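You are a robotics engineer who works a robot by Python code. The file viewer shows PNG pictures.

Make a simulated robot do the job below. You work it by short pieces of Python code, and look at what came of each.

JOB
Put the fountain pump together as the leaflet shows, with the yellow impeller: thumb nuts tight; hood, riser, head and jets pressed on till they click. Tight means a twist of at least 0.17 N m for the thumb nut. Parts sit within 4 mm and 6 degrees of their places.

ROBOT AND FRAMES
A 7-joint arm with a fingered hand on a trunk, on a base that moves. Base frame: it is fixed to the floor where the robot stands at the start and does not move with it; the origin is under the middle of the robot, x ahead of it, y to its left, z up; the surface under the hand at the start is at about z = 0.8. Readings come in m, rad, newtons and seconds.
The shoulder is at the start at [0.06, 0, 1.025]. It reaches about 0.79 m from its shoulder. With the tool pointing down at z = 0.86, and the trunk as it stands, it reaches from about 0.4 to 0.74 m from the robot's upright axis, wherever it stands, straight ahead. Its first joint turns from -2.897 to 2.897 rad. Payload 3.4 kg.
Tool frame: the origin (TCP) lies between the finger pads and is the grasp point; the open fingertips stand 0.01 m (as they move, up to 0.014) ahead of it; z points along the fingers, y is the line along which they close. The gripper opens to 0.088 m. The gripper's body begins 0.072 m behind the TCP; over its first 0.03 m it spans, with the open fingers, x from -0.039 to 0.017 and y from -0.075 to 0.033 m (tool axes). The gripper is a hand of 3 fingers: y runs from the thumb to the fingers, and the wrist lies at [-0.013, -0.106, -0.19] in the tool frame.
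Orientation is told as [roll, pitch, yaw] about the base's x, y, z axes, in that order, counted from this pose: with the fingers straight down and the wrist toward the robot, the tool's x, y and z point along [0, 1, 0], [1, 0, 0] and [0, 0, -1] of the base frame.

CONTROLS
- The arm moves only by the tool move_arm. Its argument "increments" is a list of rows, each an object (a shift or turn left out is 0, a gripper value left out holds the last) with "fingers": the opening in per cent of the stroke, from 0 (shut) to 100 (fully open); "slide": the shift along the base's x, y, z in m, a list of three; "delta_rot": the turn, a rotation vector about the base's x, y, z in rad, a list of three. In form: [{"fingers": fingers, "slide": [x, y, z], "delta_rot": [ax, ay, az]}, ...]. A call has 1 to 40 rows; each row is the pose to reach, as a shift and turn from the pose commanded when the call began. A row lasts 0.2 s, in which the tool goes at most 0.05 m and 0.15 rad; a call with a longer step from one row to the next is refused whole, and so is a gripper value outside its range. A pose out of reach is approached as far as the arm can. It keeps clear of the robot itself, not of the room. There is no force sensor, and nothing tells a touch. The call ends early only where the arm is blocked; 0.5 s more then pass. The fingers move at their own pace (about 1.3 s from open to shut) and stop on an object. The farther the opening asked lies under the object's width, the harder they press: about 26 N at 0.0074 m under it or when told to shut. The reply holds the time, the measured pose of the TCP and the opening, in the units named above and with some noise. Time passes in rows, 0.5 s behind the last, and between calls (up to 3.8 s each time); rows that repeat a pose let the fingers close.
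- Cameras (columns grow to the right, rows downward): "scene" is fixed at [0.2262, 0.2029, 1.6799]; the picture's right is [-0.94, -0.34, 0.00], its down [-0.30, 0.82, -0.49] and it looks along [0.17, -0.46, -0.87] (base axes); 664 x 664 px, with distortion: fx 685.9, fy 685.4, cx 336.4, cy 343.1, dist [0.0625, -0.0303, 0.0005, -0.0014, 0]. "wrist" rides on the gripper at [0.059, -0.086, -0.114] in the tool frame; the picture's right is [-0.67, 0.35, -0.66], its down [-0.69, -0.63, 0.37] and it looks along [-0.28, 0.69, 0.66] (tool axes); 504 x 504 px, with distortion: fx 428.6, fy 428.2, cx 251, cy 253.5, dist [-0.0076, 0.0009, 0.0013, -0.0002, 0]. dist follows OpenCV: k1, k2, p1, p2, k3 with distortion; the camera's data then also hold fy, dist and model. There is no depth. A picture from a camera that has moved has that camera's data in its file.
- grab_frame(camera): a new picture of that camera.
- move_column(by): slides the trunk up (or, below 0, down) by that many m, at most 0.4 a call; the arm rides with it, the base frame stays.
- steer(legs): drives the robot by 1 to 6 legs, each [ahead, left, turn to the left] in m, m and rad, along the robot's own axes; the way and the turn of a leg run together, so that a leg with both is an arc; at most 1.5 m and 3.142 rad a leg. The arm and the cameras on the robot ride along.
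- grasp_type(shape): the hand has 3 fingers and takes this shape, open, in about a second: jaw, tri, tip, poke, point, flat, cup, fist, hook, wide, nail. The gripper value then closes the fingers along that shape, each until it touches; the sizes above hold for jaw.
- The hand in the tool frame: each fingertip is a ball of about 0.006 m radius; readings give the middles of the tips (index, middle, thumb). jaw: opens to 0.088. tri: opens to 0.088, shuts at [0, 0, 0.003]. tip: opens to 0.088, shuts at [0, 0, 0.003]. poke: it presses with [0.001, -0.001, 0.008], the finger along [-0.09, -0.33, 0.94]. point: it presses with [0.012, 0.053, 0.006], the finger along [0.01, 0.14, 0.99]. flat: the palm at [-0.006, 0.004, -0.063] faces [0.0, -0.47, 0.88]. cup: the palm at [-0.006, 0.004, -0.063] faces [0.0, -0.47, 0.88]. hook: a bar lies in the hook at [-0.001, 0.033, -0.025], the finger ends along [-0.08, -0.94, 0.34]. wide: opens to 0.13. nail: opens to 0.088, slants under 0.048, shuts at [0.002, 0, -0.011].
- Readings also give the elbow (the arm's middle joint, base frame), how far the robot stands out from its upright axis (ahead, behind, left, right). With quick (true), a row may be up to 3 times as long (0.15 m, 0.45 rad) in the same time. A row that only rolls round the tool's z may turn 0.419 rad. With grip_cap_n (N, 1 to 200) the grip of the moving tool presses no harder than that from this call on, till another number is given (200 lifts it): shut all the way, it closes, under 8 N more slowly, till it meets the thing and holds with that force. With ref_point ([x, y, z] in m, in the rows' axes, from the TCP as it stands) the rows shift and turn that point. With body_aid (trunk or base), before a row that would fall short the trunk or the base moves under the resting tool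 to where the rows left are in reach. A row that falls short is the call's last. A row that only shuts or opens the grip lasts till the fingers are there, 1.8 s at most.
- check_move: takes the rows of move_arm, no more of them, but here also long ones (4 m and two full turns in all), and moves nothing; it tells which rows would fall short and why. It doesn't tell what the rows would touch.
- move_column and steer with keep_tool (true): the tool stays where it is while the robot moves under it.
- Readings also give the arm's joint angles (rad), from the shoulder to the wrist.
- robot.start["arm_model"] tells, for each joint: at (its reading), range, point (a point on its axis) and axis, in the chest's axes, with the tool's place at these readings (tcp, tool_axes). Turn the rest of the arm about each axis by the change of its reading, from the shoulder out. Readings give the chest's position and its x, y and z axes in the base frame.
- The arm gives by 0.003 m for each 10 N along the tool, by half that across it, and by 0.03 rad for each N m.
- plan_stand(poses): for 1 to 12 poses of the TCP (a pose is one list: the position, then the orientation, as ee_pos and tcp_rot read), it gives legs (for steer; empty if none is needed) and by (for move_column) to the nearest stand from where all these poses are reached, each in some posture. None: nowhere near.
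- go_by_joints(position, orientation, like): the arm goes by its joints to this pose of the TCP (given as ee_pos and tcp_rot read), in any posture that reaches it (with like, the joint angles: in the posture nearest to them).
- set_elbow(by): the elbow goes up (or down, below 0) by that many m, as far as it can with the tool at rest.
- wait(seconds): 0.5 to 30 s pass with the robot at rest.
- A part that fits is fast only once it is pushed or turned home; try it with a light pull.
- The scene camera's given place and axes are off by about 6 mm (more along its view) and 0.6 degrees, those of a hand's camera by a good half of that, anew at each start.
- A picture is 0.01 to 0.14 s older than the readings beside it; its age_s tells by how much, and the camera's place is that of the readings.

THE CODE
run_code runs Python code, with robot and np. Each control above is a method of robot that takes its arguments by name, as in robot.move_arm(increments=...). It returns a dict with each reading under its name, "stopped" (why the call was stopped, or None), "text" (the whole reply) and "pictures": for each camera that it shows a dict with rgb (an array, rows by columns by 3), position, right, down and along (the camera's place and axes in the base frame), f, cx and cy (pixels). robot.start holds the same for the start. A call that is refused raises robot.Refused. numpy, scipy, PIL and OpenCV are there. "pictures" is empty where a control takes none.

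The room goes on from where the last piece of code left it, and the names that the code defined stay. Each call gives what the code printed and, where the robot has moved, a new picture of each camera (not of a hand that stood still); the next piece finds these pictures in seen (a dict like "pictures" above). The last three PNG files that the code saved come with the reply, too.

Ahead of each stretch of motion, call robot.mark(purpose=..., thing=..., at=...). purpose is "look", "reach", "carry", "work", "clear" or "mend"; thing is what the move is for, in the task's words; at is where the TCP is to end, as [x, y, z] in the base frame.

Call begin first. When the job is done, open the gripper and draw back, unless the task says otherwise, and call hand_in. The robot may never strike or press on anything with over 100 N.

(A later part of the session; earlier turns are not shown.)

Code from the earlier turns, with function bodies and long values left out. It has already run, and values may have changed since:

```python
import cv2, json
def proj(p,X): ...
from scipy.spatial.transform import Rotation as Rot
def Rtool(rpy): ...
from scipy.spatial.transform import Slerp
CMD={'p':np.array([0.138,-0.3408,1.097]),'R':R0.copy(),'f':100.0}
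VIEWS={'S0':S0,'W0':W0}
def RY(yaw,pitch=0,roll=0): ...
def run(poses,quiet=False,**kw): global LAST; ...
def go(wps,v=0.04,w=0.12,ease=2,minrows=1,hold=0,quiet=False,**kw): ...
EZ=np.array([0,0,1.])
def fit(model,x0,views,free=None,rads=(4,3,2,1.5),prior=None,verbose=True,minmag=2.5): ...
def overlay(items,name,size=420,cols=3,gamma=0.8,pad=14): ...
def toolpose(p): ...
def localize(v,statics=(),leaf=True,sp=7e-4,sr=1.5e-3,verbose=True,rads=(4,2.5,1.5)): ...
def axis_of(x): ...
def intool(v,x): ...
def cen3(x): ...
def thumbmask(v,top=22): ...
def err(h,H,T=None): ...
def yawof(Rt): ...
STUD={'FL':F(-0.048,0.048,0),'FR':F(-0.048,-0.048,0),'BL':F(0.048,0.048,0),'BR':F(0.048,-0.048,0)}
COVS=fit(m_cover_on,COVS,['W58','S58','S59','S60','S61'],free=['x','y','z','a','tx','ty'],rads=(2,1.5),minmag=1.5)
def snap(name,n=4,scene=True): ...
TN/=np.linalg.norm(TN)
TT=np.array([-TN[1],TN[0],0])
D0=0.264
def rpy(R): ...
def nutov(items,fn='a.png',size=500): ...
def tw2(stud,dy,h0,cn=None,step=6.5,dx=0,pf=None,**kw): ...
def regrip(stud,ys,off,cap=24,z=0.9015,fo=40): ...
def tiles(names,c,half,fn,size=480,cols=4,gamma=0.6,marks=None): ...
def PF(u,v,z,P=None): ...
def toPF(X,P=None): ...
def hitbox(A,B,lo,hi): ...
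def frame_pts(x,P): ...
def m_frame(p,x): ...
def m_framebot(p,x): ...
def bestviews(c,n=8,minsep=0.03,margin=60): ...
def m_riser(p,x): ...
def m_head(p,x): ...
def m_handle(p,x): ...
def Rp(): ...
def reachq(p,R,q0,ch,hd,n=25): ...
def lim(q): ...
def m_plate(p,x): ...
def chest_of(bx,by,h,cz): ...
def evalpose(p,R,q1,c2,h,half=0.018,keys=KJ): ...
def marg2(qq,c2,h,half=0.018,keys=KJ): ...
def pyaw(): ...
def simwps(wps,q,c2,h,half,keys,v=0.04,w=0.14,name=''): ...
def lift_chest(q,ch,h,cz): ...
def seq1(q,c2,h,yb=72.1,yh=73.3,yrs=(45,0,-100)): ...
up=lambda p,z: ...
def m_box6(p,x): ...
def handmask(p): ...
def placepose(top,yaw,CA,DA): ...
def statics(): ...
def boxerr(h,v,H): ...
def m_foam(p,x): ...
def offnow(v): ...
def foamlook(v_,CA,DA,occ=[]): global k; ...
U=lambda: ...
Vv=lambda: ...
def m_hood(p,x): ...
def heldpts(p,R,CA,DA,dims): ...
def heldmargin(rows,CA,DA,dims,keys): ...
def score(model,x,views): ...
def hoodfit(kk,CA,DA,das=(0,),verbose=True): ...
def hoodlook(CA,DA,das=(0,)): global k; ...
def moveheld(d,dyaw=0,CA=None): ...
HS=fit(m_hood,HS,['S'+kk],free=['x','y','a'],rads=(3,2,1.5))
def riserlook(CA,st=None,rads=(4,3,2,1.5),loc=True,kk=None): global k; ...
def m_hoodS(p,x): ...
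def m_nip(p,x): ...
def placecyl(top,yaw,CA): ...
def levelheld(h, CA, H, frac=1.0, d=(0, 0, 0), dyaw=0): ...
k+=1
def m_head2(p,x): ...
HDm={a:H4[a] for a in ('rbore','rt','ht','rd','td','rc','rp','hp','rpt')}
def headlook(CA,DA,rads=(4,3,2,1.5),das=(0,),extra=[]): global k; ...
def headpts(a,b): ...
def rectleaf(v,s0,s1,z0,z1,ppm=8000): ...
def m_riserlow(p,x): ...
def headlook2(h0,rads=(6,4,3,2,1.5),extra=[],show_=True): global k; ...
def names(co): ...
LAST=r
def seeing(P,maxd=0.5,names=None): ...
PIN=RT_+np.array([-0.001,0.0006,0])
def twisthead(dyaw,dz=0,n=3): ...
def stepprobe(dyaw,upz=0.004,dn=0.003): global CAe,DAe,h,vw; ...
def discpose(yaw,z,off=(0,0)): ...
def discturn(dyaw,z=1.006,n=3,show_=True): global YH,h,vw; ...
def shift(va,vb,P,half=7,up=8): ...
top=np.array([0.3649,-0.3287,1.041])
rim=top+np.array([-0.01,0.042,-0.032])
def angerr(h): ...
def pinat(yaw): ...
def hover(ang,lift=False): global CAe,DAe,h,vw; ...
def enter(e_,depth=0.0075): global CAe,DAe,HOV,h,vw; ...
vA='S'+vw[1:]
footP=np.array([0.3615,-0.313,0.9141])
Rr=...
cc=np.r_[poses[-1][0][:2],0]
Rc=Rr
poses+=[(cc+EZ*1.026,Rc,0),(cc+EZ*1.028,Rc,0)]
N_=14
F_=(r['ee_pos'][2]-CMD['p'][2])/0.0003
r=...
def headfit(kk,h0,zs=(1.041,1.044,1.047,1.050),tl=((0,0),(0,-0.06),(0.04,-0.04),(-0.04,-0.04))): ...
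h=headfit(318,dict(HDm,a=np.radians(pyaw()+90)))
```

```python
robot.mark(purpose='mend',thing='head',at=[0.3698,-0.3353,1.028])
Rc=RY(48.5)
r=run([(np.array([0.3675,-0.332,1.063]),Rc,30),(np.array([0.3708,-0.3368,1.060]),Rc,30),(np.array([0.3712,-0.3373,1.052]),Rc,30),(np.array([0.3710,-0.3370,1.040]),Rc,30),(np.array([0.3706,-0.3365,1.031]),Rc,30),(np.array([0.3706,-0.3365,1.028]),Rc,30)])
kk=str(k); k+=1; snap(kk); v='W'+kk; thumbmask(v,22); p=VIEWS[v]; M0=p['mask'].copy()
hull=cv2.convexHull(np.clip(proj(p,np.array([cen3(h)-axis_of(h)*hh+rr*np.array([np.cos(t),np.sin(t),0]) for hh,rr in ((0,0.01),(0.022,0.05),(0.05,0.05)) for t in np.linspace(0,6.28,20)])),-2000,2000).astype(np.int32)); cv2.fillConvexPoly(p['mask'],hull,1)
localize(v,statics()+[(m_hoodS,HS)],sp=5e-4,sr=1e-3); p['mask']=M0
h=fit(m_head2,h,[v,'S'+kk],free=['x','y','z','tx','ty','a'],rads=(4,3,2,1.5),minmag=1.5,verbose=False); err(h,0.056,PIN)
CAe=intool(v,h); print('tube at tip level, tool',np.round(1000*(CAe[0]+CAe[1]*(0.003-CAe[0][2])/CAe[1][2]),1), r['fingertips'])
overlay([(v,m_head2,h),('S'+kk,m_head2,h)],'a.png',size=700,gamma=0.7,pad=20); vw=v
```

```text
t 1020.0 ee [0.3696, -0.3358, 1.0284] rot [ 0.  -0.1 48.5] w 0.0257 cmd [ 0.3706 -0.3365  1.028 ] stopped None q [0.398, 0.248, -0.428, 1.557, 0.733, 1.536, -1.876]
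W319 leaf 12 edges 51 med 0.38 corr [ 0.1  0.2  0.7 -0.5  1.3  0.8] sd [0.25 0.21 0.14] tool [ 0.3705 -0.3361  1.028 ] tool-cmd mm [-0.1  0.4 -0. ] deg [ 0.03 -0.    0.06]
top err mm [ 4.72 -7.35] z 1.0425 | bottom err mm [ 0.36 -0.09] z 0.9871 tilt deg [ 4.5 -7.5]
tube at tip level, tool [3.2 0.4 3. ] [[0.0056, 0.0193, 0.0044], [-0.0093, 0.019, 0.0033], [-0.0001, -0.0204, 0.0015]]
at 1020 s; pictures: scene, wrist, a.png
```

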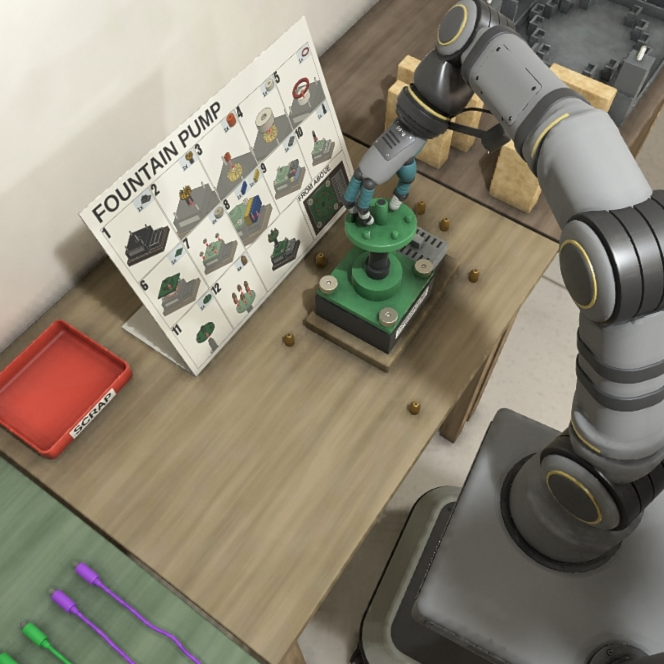

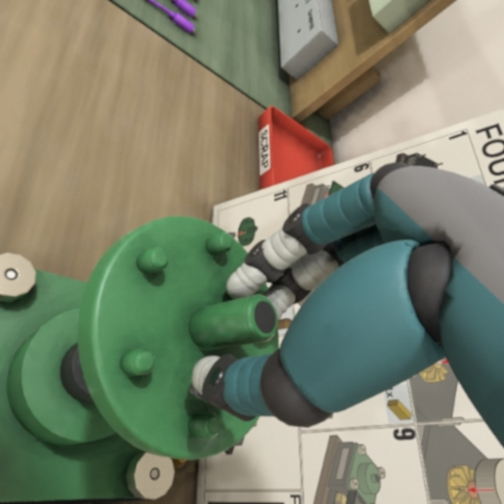

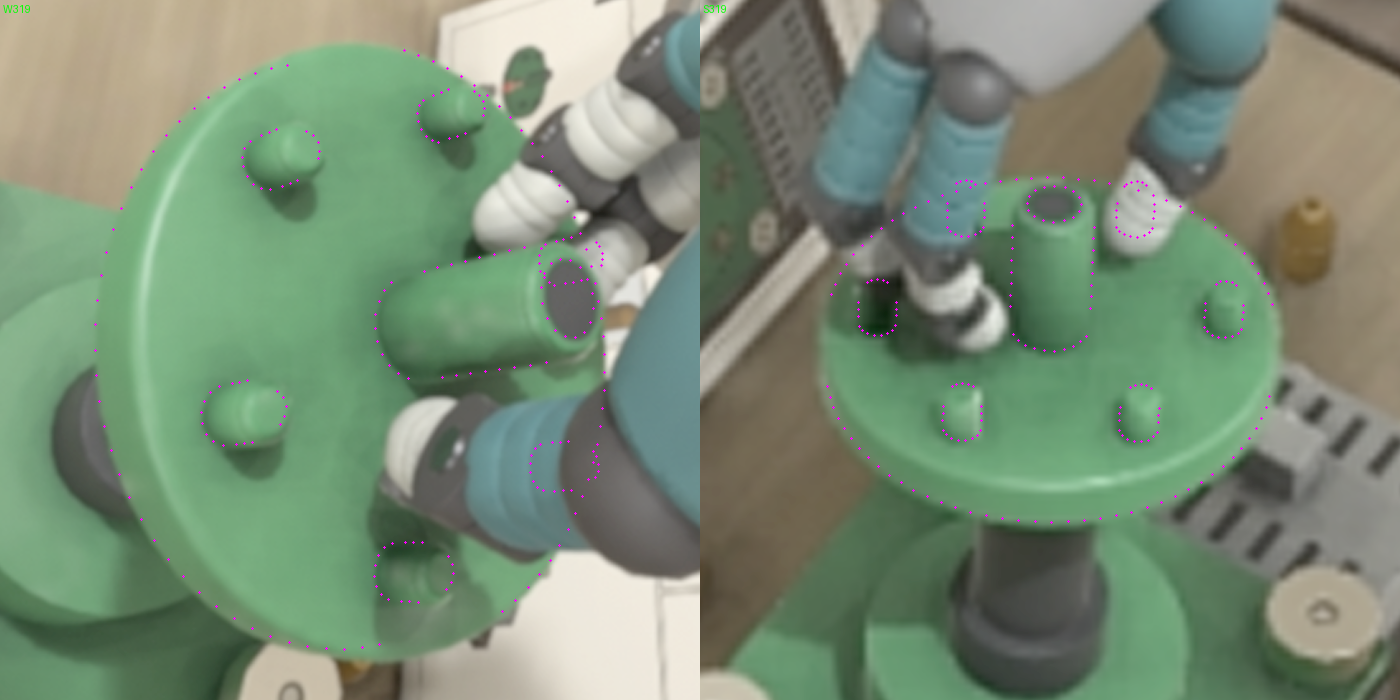

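```python
robot.mark(purpose='mend',thing='head',at=[0.365,-0.329,1.031])
pc=CMD['p']+Rc@np.array([0.0018,0,0]); mv=np.array([-0.0036,0.0054,0])
poses=[(pc,Rc,30),(pc,Rc,0),(pc,Rc,0)]+[(pc+mv*f_+EZ*dz,Rc,0) for f_,dz in ((0.25,0.002),(0.5,0.003),(0.75,0.0035),(1,0.004))]
r=run(poses,grip_cap_n=13); print('F',(r['ee_pos'][2]-CMD['p'][2])/0.0003,r['fingertips'])
h,vw=headlook2(dict(h,z=1.046)); CAe=intool(vw,h); DAe=h['a']-yawof(toolpose(VIEWS[vw])[1]); print('tube at tip level, tool',np.round(1000*(CAe[0]+CAe[1]*(0.003-CAe[0][2])/CAe[1][2]),1))
```

```text
t 1022.3 ee [0.3635, -0.3291, 1.0307] rot [-0.1  0.1 48.5] w 0.0082 cmd [ 0.3657 -0.3299  1.032 ] stopped None q [0.389, 0.213, -0.428, 1.59, 0.719, 1.529, -1.871]
F -4.333333333333597 [[0.0037, 0.0116, 0.0025], [-0.0089, 0.0075, 0.0037], [0.0001, -0.0111, 0.002]]
W320 leaf 14 edges 37 med 0.31 corr [ 0.9  1.1  1.4 -0.1 -0.3 -0.1] sd [0.26 0.21 0.15] tool [ 0.3658 -0.3308  1.0296] tool-cmd mm [ 0.2 -0.9 -2.4] deg [-0.09  0.02 -0.02]
score 158 in tool [ -0.4  -0.8 -14. ] angle err 0.5
top err mm [-0.37 -2.39] z 1.0436 | bottom err mm [-0.8   0.49] z 0.9877 tilt deg [ 0.4 -3. ]
tube at tip level, tool [ 0.3 -0.2  3. ]
at 1022 s; pictures: scene, wrist, a.png
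```

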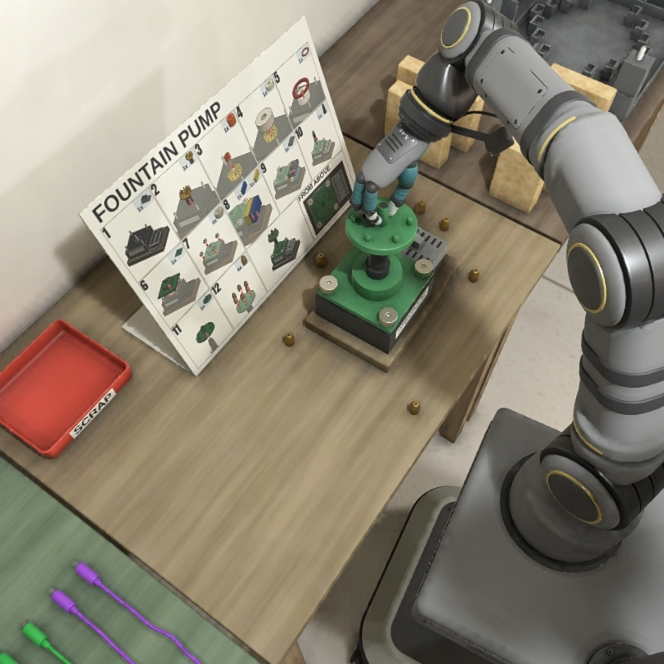

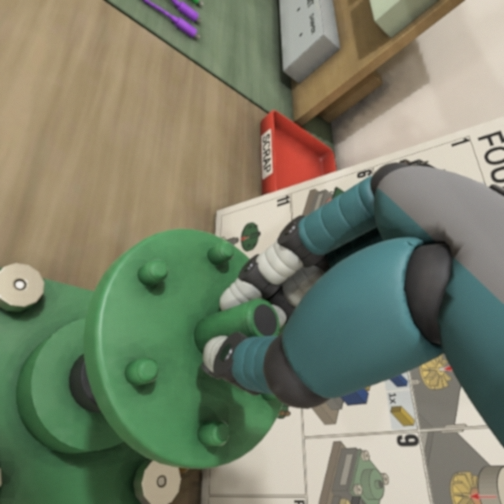

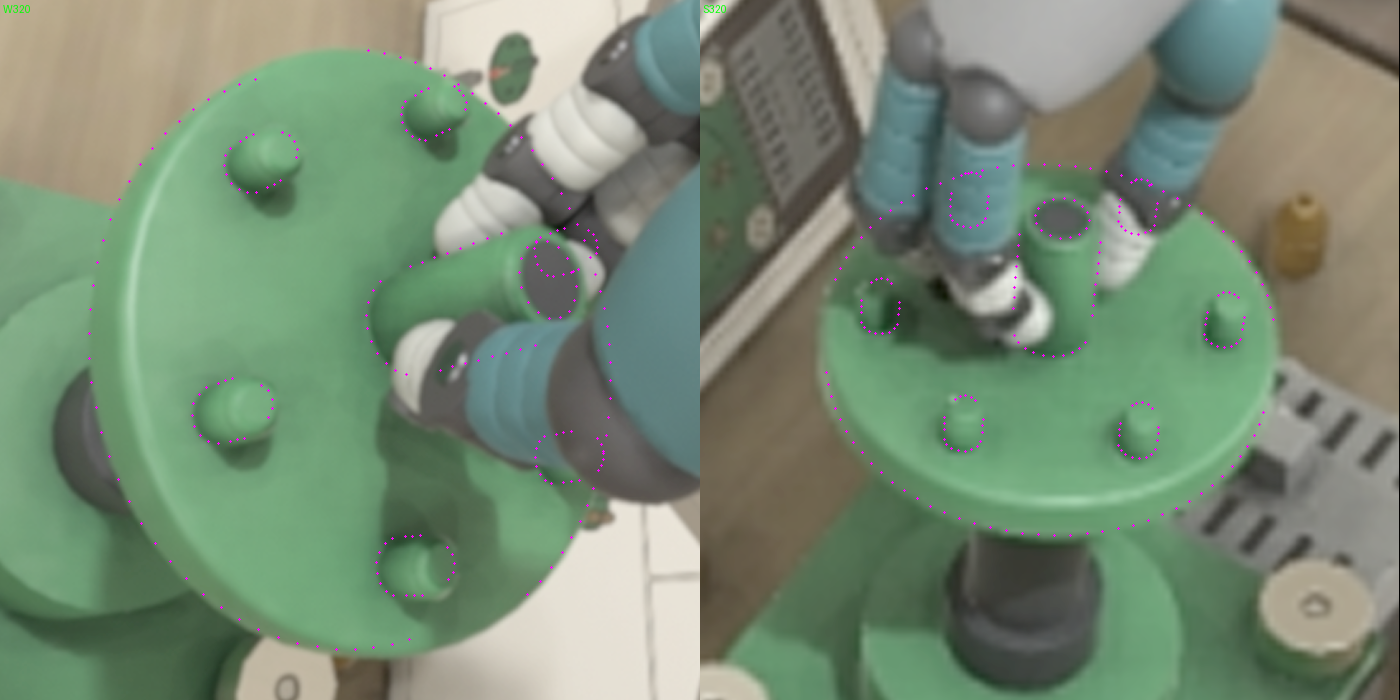

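```python
robot.mark(purpose='mend',thing='head',at=[0.365,-0.329,1.062])
cc=np.array([0.3663,-0.3293,0]); poses=[]; N_=12
for i in range(N_):
    a_=2*np.pi*(i+0.5)/6; s_=min(1,(i+1)/2,(N_-i)/2)
    poses.append((cc+s_*(Rc@np.array([0.002*np.cos(a_),0.0034*np.sin(a_),0]))+EZ*(1.0335+0.0065*(i+1)/N_),Rc,0))
r=run(poses,quiet=True); F_=(r['ee_pos'][2]-CMD['p'][2])/0.0003; print('F',F_,r['fingertips'])
if F_>-6 and r['fingertips'][0][1]>0.006:
    r=run([(cc+EZ*z,Rc,0) for z in (1.043,1.048,1.055,1.062,1.066)])
    h,CAe,DAe,vw=headlook(CAe,DAe,rads=(9,6,4,3,2,1.5),das=(-4,0,4)); e_=err(h,0.056,pinat(48))
else:
    h,vw=headlook2(dict(h,z=1.049))
```

```text
F 0.6666666666665934 [[0.0068, 0.0105, 0.0042], [-0.01, 0.0073, 0.0029], [-0.0006, -0.011, 0.0021]]
t 1026.7 ee [0.3641, -0.3266, 1.0676] rot [ 0.   0.  48.6] w 0.0085 cmd [ 0.3663 -0.3293  1.066 ] stopped None q [0.393, 0.195, -0.424, 1.492, 0.71, 1.614, -1.796]
W321 leaf 19 edges 60 med 0.3 corr [ 0.2  1.1  0.6 -1.  -0.2 -0.1] sd [0.27 0.2  0.13] tool [ 0.3644 -0.3277  1.0666] tool-cmd mm [-1.9  1.6  0.6] deg [-0.02  0.01  0.06]
score 155 in tool [ -0.3   0.2 -14.2] [-0.053  0.016 -0.998] da 38.33 angle err 9.43 tips [[6.1, 9.0, 3.4], [-10.0, 7.3, 2.9], [0.1, -11.4, 1.8]]
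top err mm [-0.49  1.49] z 1.0808 | bottom err mm [-3.32  2.73] z 1.0249 tilt deg [ 2.9 -1.3]
at 1027 s; pictures: scene, wrist, a.png
```

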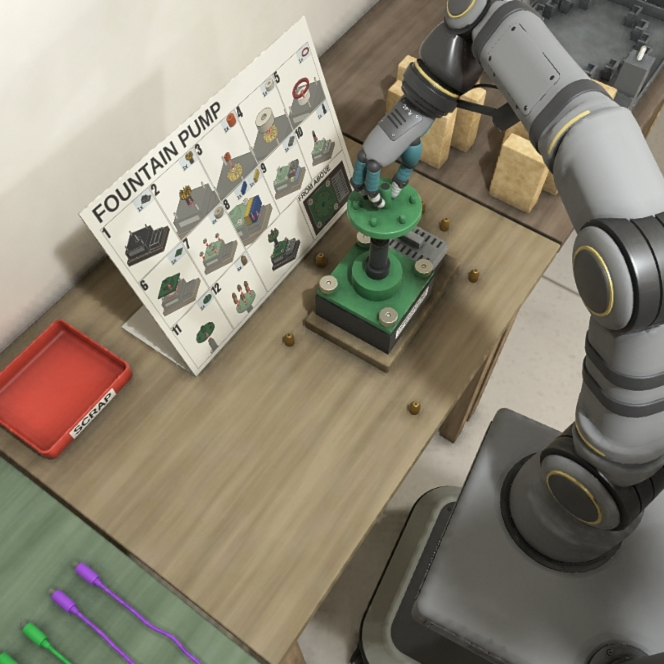

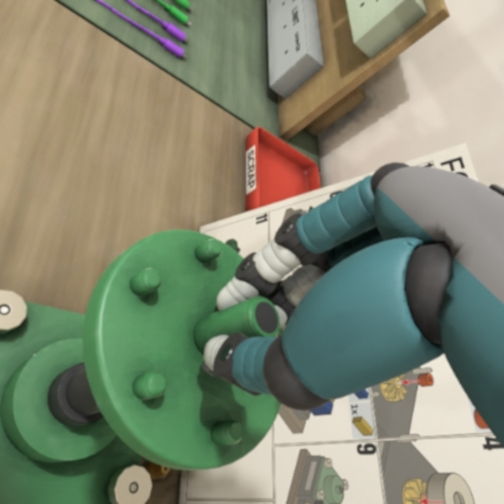

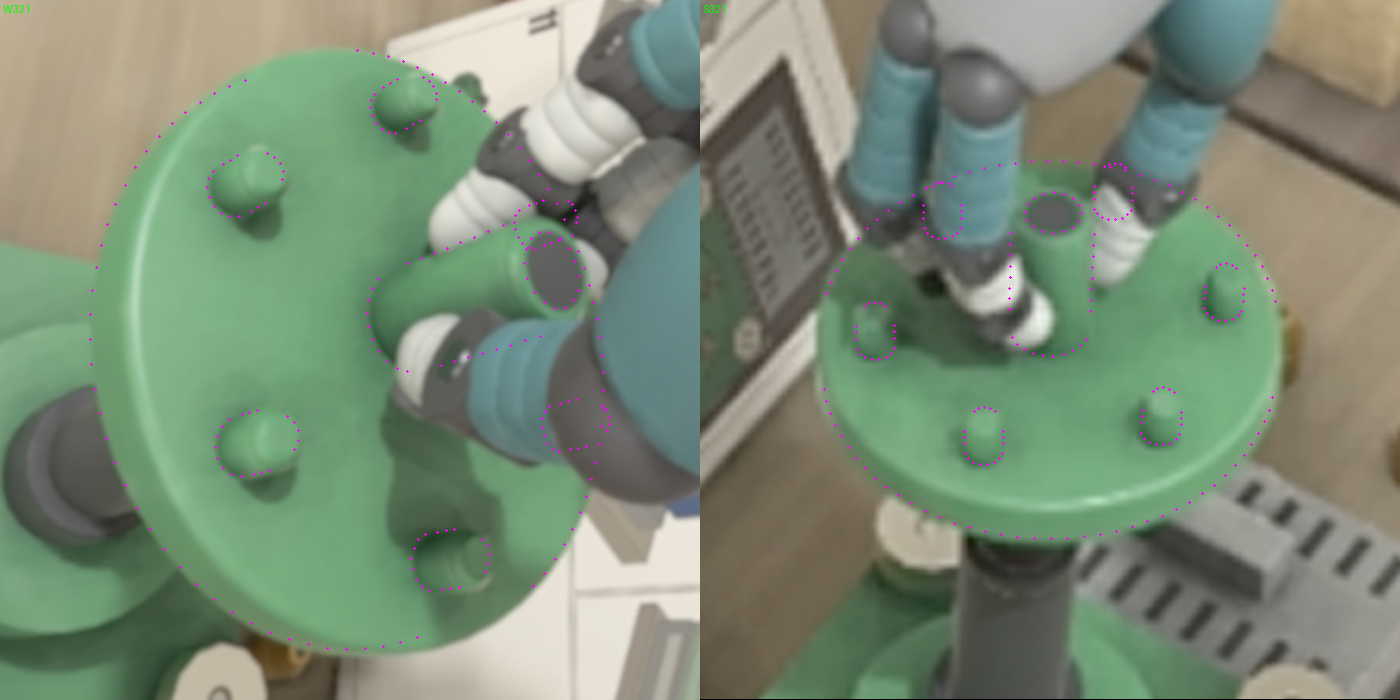

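```python
robot.mark(purpose='carry',thing='head',at=[0.365,-0.329,1.042])
r=run([(CMD['p'],CMD['R'],0)],grip_cap_n=11,quiet=True) if False else None
dy=-angerr(h); e_=cen3(h)-0.056*axis_of(h)-pinat(40)
p1_,R1_=levelheld(h,CAe,0.056,1.0,d=(-e_[0],-e_[1],0.003-e_[2]),dyaw=dy)
r=go([(p1_,R1_,0)],v=0.008,w=0.06,minrows=4,grip_cap_n=11)
h,CAe,DAe,vw=headlook(CAe,DAe,rads=(6,4,3,2,1.5),das=(-3,0,3)); e_=err(h,0.056,pinat(40))
```

```text
t 1028.3 ee [0.3659, -0.3296, 1.0411] rot [-2.9 -1.2 39.1] w 0.0076 cmd [ 0.3674 -0.3313  1.0416] stopped None q [0.375, 0.103, -0.429, 1.684, 0.724, 1.393, -1.761]
W322 leaf 65 edges 60 med 0.3 corr [-0.1  0.6  0.5 -4.   1.3  2.8] sd [0.19 0.13 0.07] tool [ 0.3664 -0.3305  1.0418] tool-cmd mm [-1.   0.9  0.2] deg [0.02 0.04 0.3 ]
score 145 in tool [ -0.2  -0.  -14.3] [-0.073  0.011 -0.997] da 37.61 angle err -0.46 tips [[6.1, 9.0, 3.4], [-10.0, 7.3, 2.9], [1.2, -11.2, 2.3]]
top err mm [ 0.56 -1.08] z 1.0561 | bottom err mm [0.17 0.26] z 1.0001 tilt deg [ 0.4 -1.4]
at 1028 s; pictures: scene, wrist, a.png
```

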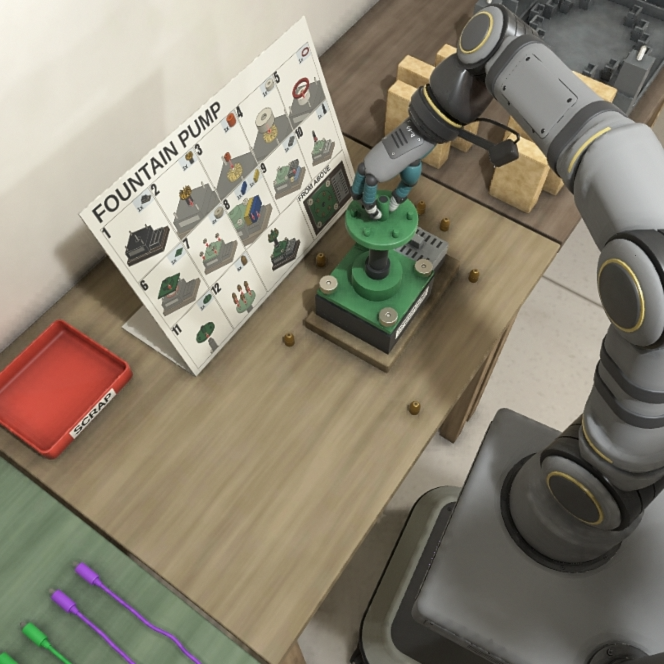

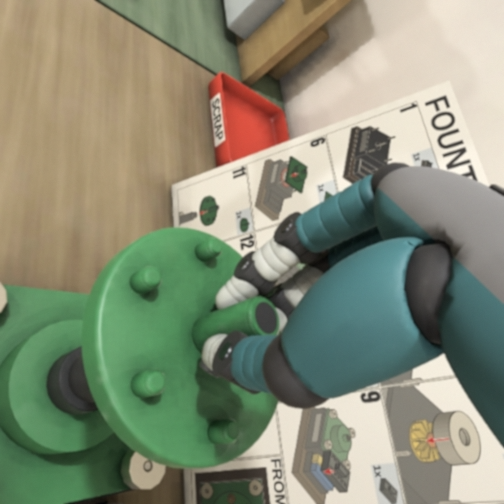

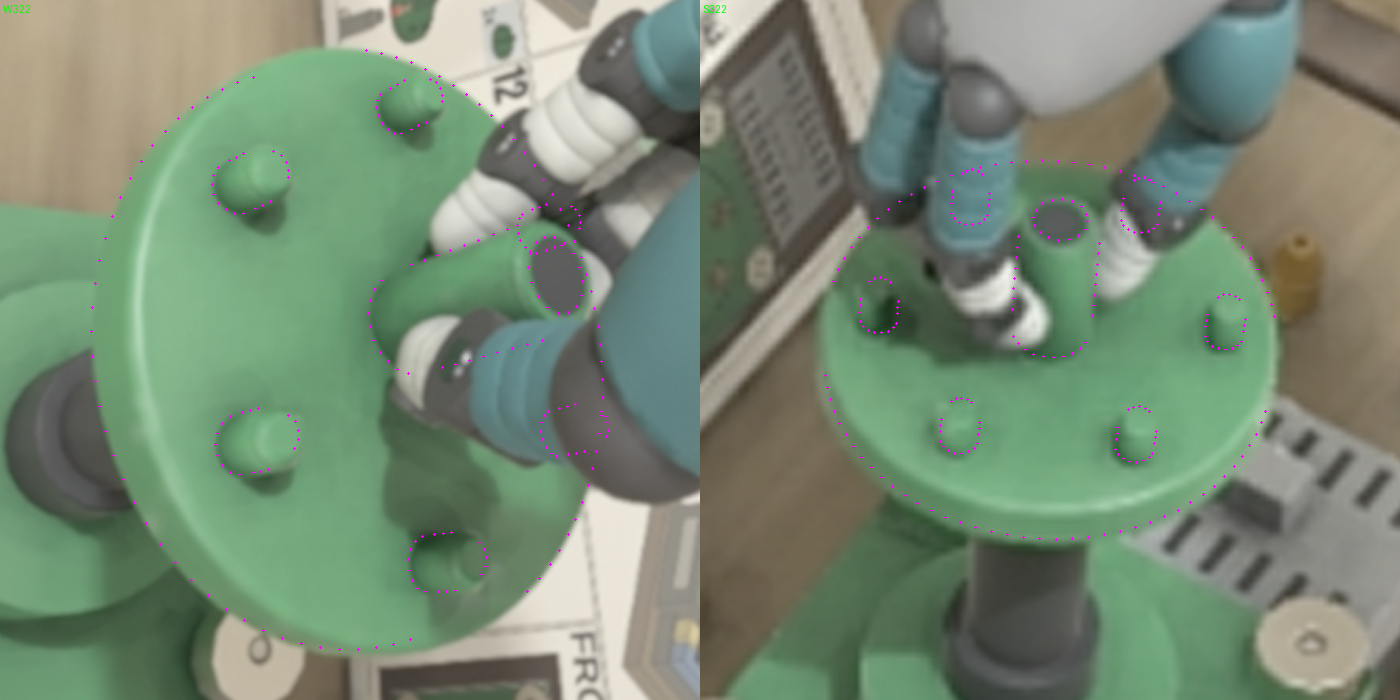

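```python
robot.mark(purpose='work',thing='head',at=[0.365,-0.329,1.018])
p1_,R1_=levelheld(h,CAe,0.056,1.0,d=(-e_[0],-e_[1],0),dyaw=0.3); print(p1_,np.degrees(rpy(R1_)))
Rl=RY(39.4,0.5,0.4); pe=np.array([0.3672,-0.3313,0])
sl=Slerp([0,1],Rot.from_matrix([R1_,Rl]))
poses=[(p1_-EZ*0.0005,R1_,0),(p1_-EZ*0.003,R1_,0),(p1_-EZ*0.007,R1_,0),(p1_-EZ*0.010,R1_,0)]
zs=[1.028,1.024,1.020,1.016,1.012,1.008,1.004,1.001,0.9985,0.997,0.997,0.997]
for i,z in enumerate(zs):
    f_=min(1,(i+1)/8); poses.append((np.r_[(p1_*(1-f_)+pe*f_)[:2],z],sl(min(1,(i+1)/4)).as_matrix(),0))
r=run(poses)
print('F',(r['ee_pos'][2]-CMD['p'][2])/0.0003, r['fingertips'])
h,vw=headlook2(dict(h,z=1.042))
for v in ['S'+vw[1:],'S314','S273']: print(v,'near rim',shift('S298',v,rim,7,16),'foot',shift('S298',v,footP,7,16))
```

```text
[ 0.3669 -0.3306  1.0417] [-4.2217 -0.6528 39.4237]
t: 1032.0
ee_pos: [0.3662, -0.3286, 1.0212]
tcp_rot: [-0.013, -0.001, 0.686]
gripper_width: 0.0085
shape: jaw
fingertips: [[0.0061, 0.009, 0.0034], [-0.0092, 0.0061, 0.0018], [-0.0005, -0.0119, 0.0018]]
joint angles: [0.379, 0.145, -0.422, 1.698, 0.723, 1.381, -1.77]
elbow: [0.1037, -0.1568, 1.2578]
joints allow a turn about the tool's z of: [3.665, -1.222]
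trunk travel left (down, up): [-0.478, 0.112]
robot x, y, heading: [-0.0081, -0.1072, -0.118]
stands out: [0.439, 0.273, 0.279, 0.319]
chest position: [-0.0094, -0.1068, 1.0048]
chest axes: [[0.9935, -0.1141, 0.0012], [0.1141, 0.9935, -0.0004], [-0.0012, 0.0006, 1.0]]
stopped in row 15: the arm was blocked; the commanded pose is now the measured one
t 1032.0 ee [0.3662, -0.3286, 1.0212] rot [-0.7 -0.1 39.3] w 0.0085 cmd [ 0.3672 -0.3313  0.997 ] stopped stopped in row 15: the arm was blocked; the commanded pose is now the measured one q [0.379, 0.145, -0.422, 1.698, 0.723, 1.381, -1.77]
F 80.66666666666704 [[0.0061, 0.009, 0.0034], [-0.0092, 0.0061, 0.0018], [-0.0005, -0.0119, 0.0018]]
W323 leaf 60 edges 50 med 0.35 corr [ 0.3  0.6  0.5 -1.4  0.4  0.2] sd [0.19 0.14 0.08] tool [ 0.3669 -0.3298  1.021 ] tool-cmd mm [-0.3  1.5 24. ] deg [-0.5  -1.15 -0.01]
score 143 in tool [  0.8  -0.4 -19.1] angle err 2.14
top err mm [-0.05  0.03] z 1.0402 | bottom err mm [-0.57  0.18] z 0.9842 tilt deg [ 0.5 -0.2]
S323 near rim (array([-0.12, -0.12]), 0.996) foot (array([0., 0.]), 0.999)
S314 near rim (array([0.25, 0.19]), 0.993) foot (array([0., 0.]), 0.999)
S273 near rim (array([0.19, 0.25]), 0.993) foot (array([0., 0.]), 0.997)
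at 1032 s; pictures: scene, wrist, a.png
```

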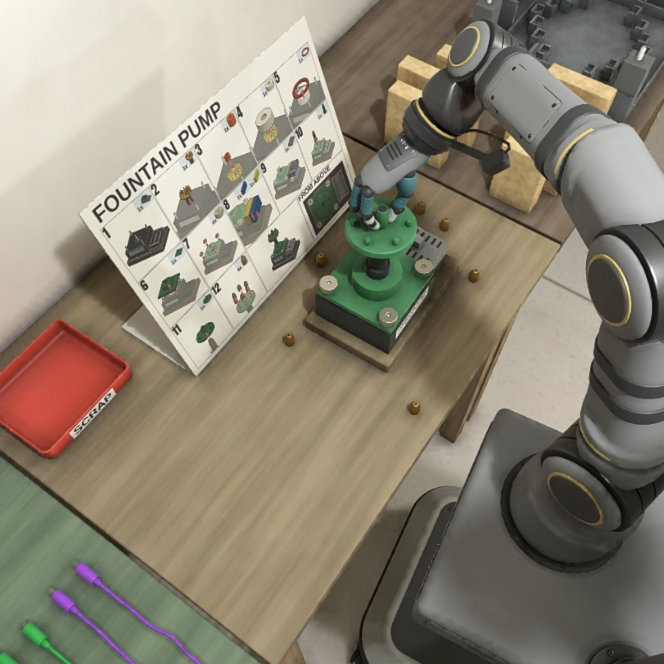

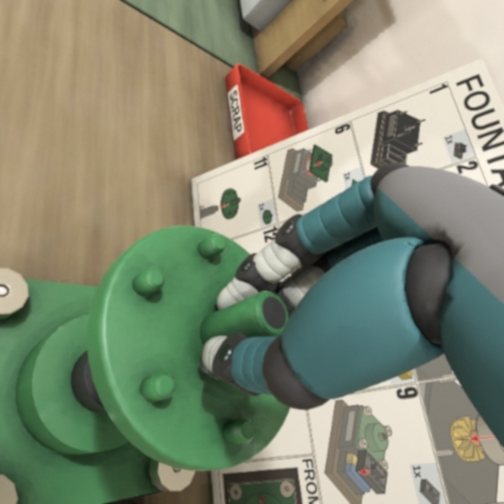

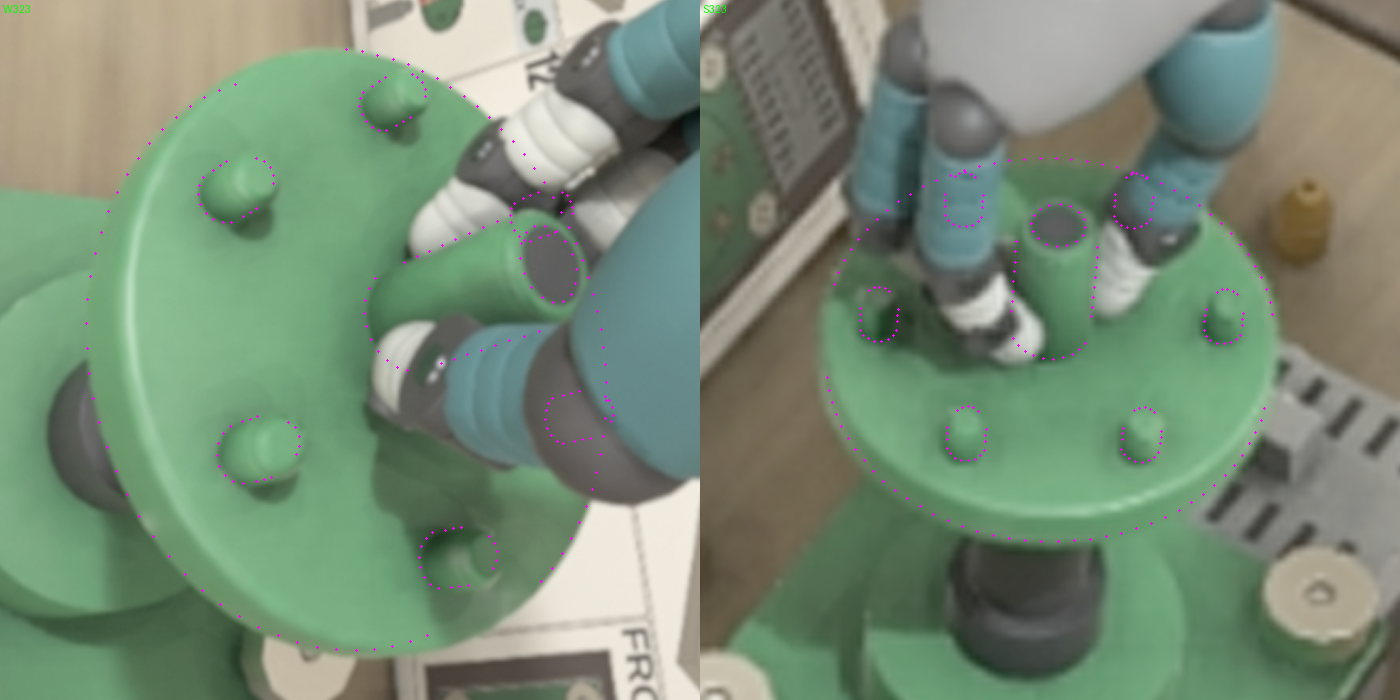

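```python
CMD['p']=np.array(LAST['ee_pos'])+np.array([0.0018,-0.0021,0]); CMD['R']=Rtool(LAST['tcp_rot']); CMD['f']=0
robot.mark(purpose='work',thing='head',at=[0.373,-0.322,1.021])
AXc=np.array([0.3662,-0.3300,0])   # commanded place of the head's axis
def edgepose(z,rr=0.0375,yaw=49.6,pitch=4):
    Rr=RY(yaw); Rr=Rot.from_rotvec(Rr[:,0]*np.radians(pitch)).as_matrix()@Rr
    tipm=np.array([-0.002,0.028,0.0033]); tgt=AXc+rr*np.array([np.cos(np.radians(yaw)),np.sin(np.radians(yaw)),0])+EZ*z
    return tgt-Rr@tipm,Rr
p_,R_=edgepose(1.016); print('thumb z',(p_+R_@np.array([0,-0.028,0.0025]))[2],'finger z',(p_+R_@np.array([0,0.028,0.0033]))[2])
```

```text
thumb z 1.0207044137698789 finger z 1.016
at 1032 s; pictures: none, as the robot has not moved
```

```python
pA,RA=CMD['p'].copy(),CMD['R']
poses=[(pA,RA,24),(pA+EZ*0.004,RY(43),28),(pA+EZ*0.009,RY(48),40)]
for z,rr,f_ in [(1.028,0.031,50),(1.028,0.036,50),(1.027,0.038,50),(1.022,0.0378,50),(1.018,0.0375,50),(1.0155,0.0375,50)]:
    p_,R_=edgepose(z,rr); poses.append((p_,R_,f_))
r=run(poses,grip_cap_n=200); print('F',(r['ee_pos'][2]-CMD['p'][2])/0.0003, r['fingertips'])
h,vw=headlook2(dict(h,z=1.042)); vA='S'+vw[1:]; print('near rim',shift('S323',vA,rim,7,16))
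```

```text
t 1035.0 ee [0.3688, -0.3177, 1.0211] rot [ 0.3  3.8 49.4] w 0.043 cmd [ 0.371  -0.3212  1.0207] stopped None q [0.354, 0.195, -0.393, 1.614, 0.646, 1.477, -1.826]
F 1.182857897689497 [[0.0051, 0.0285, 0.0022], [-0.0087, 0.0269, 0.0028], [0.0002, -0.0291, 0.0017]]
W324 leaf 13 edges 32 med 0.31 corr [-0.1  0.8 -0.1 -0.3  0.6  1.8] sd [0.26 0.22 0.15] tool [ 0.3698 -0.3196  1.0213] tool-cmd mm [-1.3  1.7  0.6] deg [ 0.17  0.24 -0.02]
score 150 in tool [ -2.7 -11.2 -18.3] angle err 1.88
top err mm [-0.48  0.38] z 1.0404 | bottom err mm [-0.75  0.2 ] z 0.9844 tilt deg [0.3 0.2]
near rim (array([0.44, 0.06]), 0.996)
at 1035 s; pictures: scene, wrist, a.png
```

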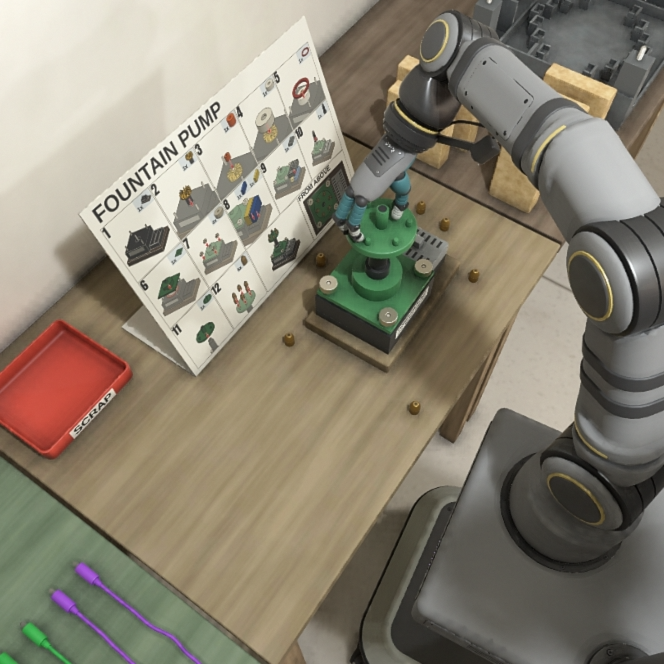

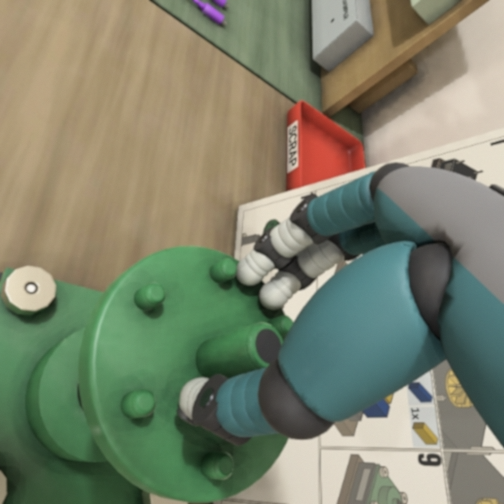

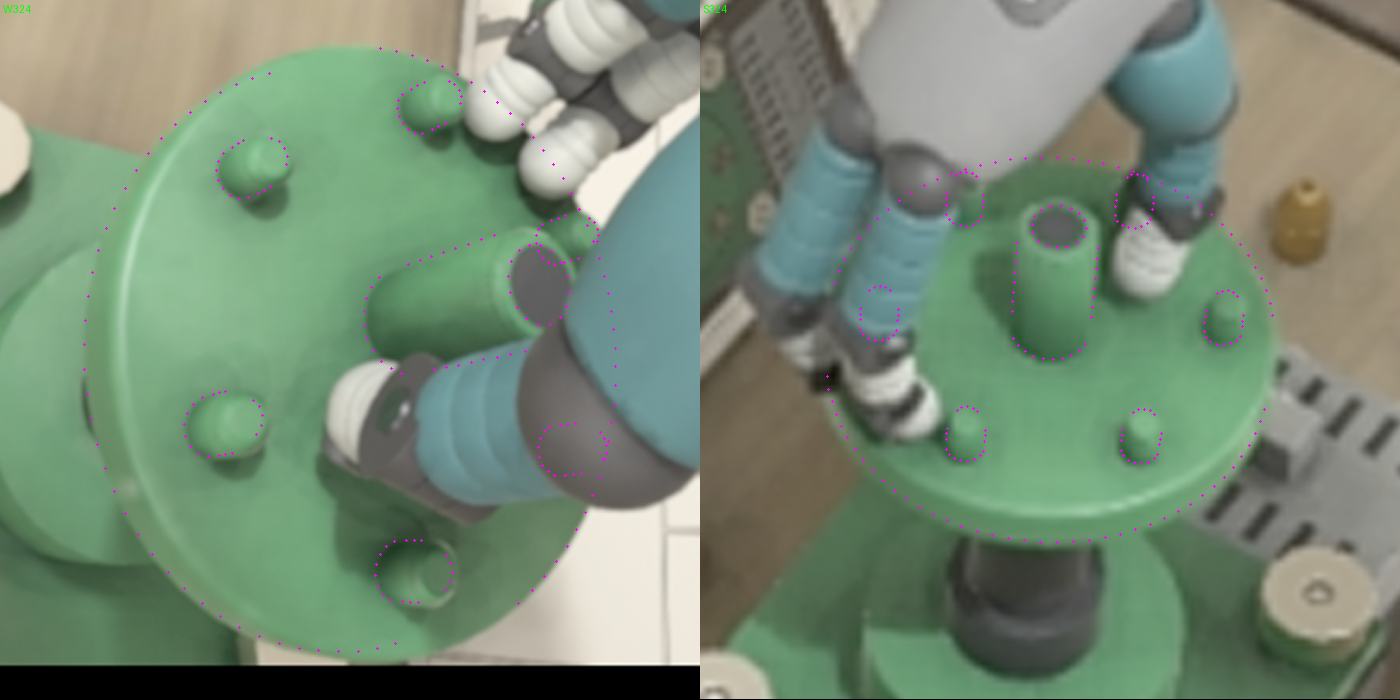

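```python
pE,RE=CMD['p'].copy(),CMD['R']
def scenelook():
    global k
    kk=str(k); k+=1; snap(kk); return 'S'+kk
for dz in (0.004,0.0062,0.0082):
    r=run([(pE-EZ*dz,RE,50)],quiet=True); v=scenelook(); sh_=shift(vA,v,top,6,16)
    print(dz,'F',round((r['ee_pos'][2]-CMD['p'][2])/0.0003,1),'tube top',sh_,'far-right rim',shift(vA,v,top+np.array([-0.036,0.024,-0.036]),6,16),np.round(1000*np.array(r['fingertips']),1).tolist())
    if np.linalg.norm(sh_[0])>0.8: break
```

```text
0.004 F 11.5 tube top (array([-0.62,  0.56]), 0.951) far-right rim (array([-0.06,  0.19]), 0.99) [[5.1, 28.5, 2.2], [-9.2, 28.4, 2.8], [0.2, -29.1, 1.7]]
at 1035 s; pictures: scene, wrist
```

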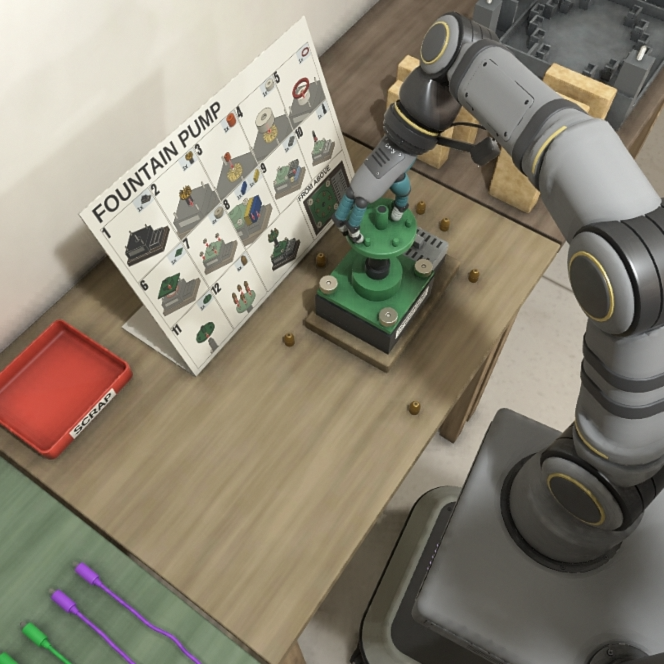

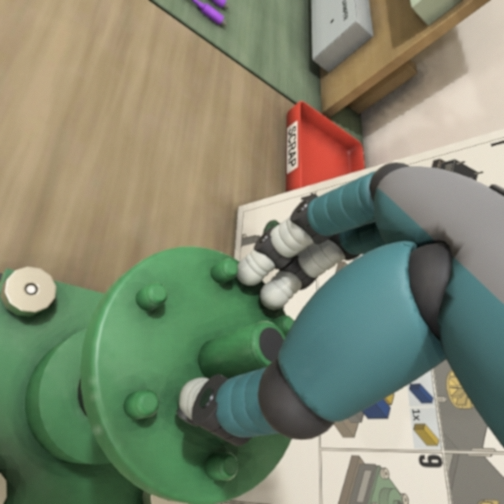

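```python
r=run([(pE+EZ*0.002,RE,50)],quiet=True); v=scenelook(); print('F',round((r['ee_pos'][2]-CMD['p'][2])/0.0003,1),'tube top',shift(vA,v,top,6,16))
h,vw=headlook2(dict(h,z=1.042)); print('tube top',shift(vA,'S'+vw[1:],top,6,16),'vs 298',shift('S298','S'+vw[1:],top,6,16),'A vs 298',shift('S298',vA,top,6,16))
```

```text
F 1.5 tube top (array([-0.62,  0.56]), 0.948)
W327 leaf 14 edges 31 med 0.33 corr [0.1 1.4 1.2 0.  0.9 0.6] sd [0.26 0.22 0.15] tool [ 0.3691 -0.319   1.022 ] tool-cmd mm [-1.9  2.2 -0.7] deg [ 0.21  0.23 -0.02]
score 144 in tool [ -3.   -9.9 -18. ] angle err 1.97
top err mm [-0.13  1.62] z 1.0406 | bottom err mm [-1.06 -0.06] z 0.9846 tilt deg [1.  1.7]
tube top (array([-0.62,  0.5 ]), 0.947) vs 298 (array([-0.69,  0.5 ]), 0.873) A vs 298 (array([0., 0.]), 0.888)
at 1036 s; pictures: scene, wrist, a.png
```

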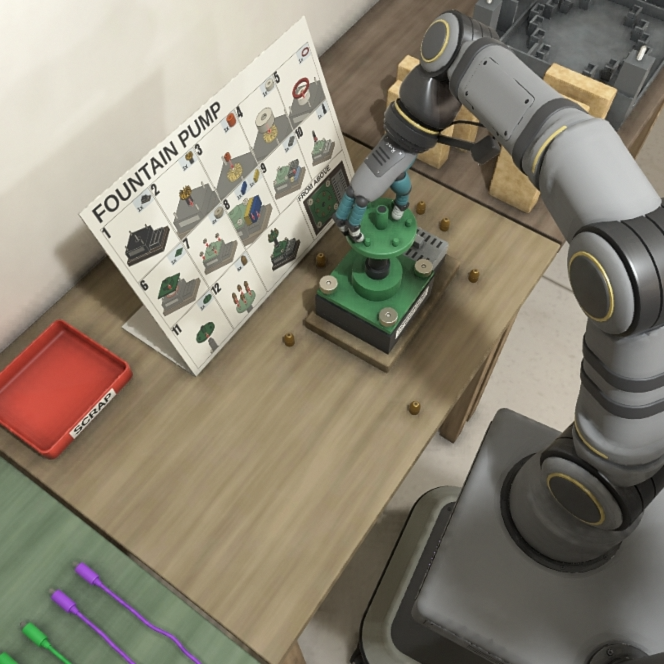

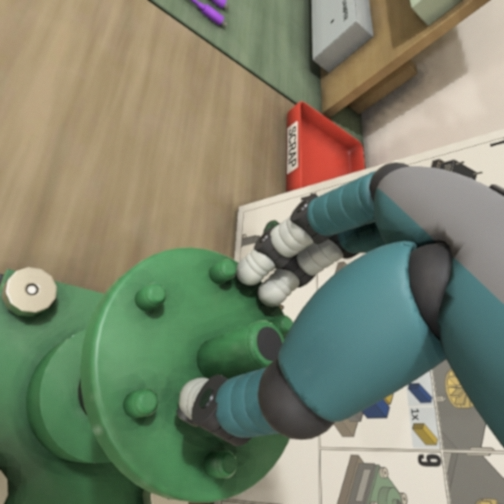

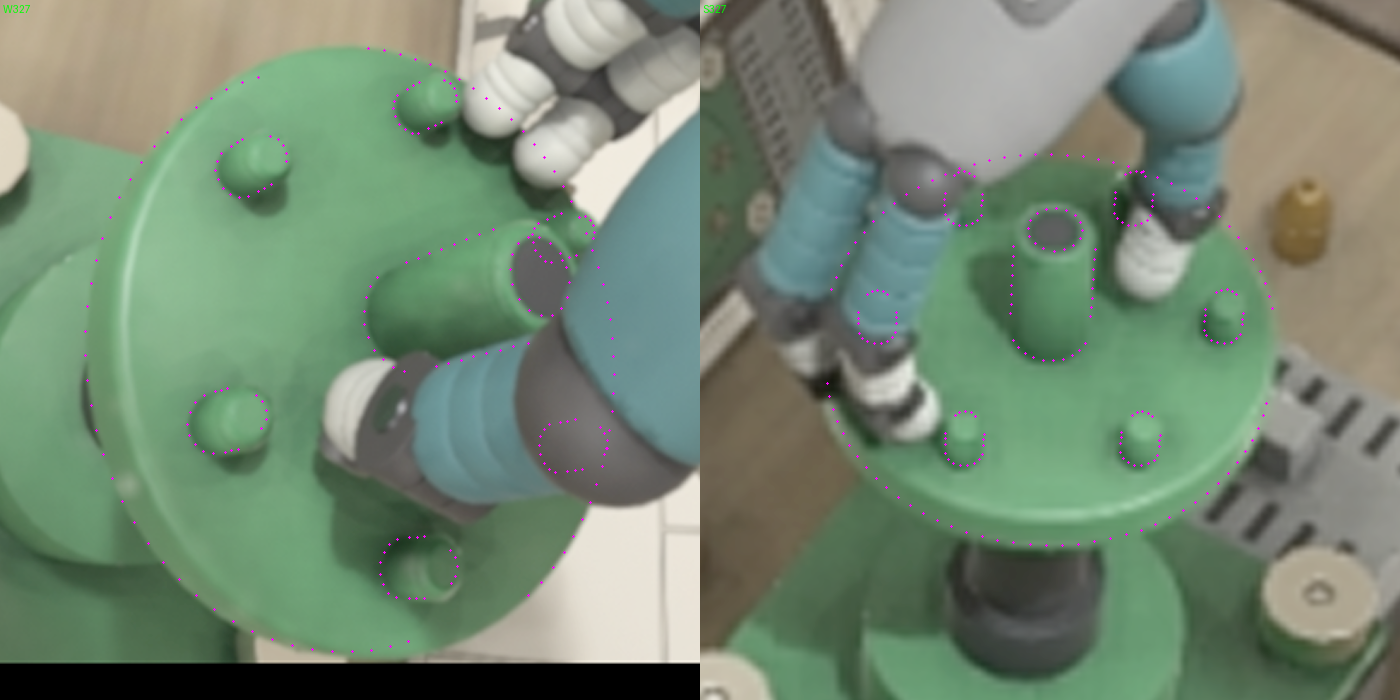

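```python
def leafXYZ(s,z): return TN*(0.3179+0.3646*(z-0.8)+D0)+TT*s+EZ*z
# find the finished drawing on the leaflet
im=rectleaf('W297',0.0,-0.6,0.8,1.1,ppm=2000); print(im.size); im.save('a.png')
print(TT,TN,D0, COVS, STUD)
```

```text
(1200, 639)
[0.255  0.9669 0.    ] [ 0.9669 -0.255   0.    ] 0.264 {'x': np.float64(0.3665728552593177), 'y': np.float64(-0.3299285287635262), 'z': np.float64(0.8877312271642943), 'a': np.float64(-0.22066151400930914), 'hp': np.float64(0.05988955919356225), 's': np.float64(0.04798624337263288), 'rh': np.float64(0.0038373605189994074), 'hd': np.float64(0.026522839101833166), 'rd': np.float64(0.03437525722947927), 'hn': np.float64(0.040788373333508515), 'rn0': np.float64(0.00532575312480894), 'tx': np.float64(0.0007907012797236507), 'ty': np.float64(0.004031321132246172)} {'FL': array([ 0.3296, -0.2725,  0.    ]), 'FR': array([ 0.3088, -0.3663,  0.    ]), 'BL': array([ 0.4233, -0.2934,  0.    ]), 'BR': array([ 0.4025, -0.3871,  0.    ])}
at 1036 s; pictures: a.png
```

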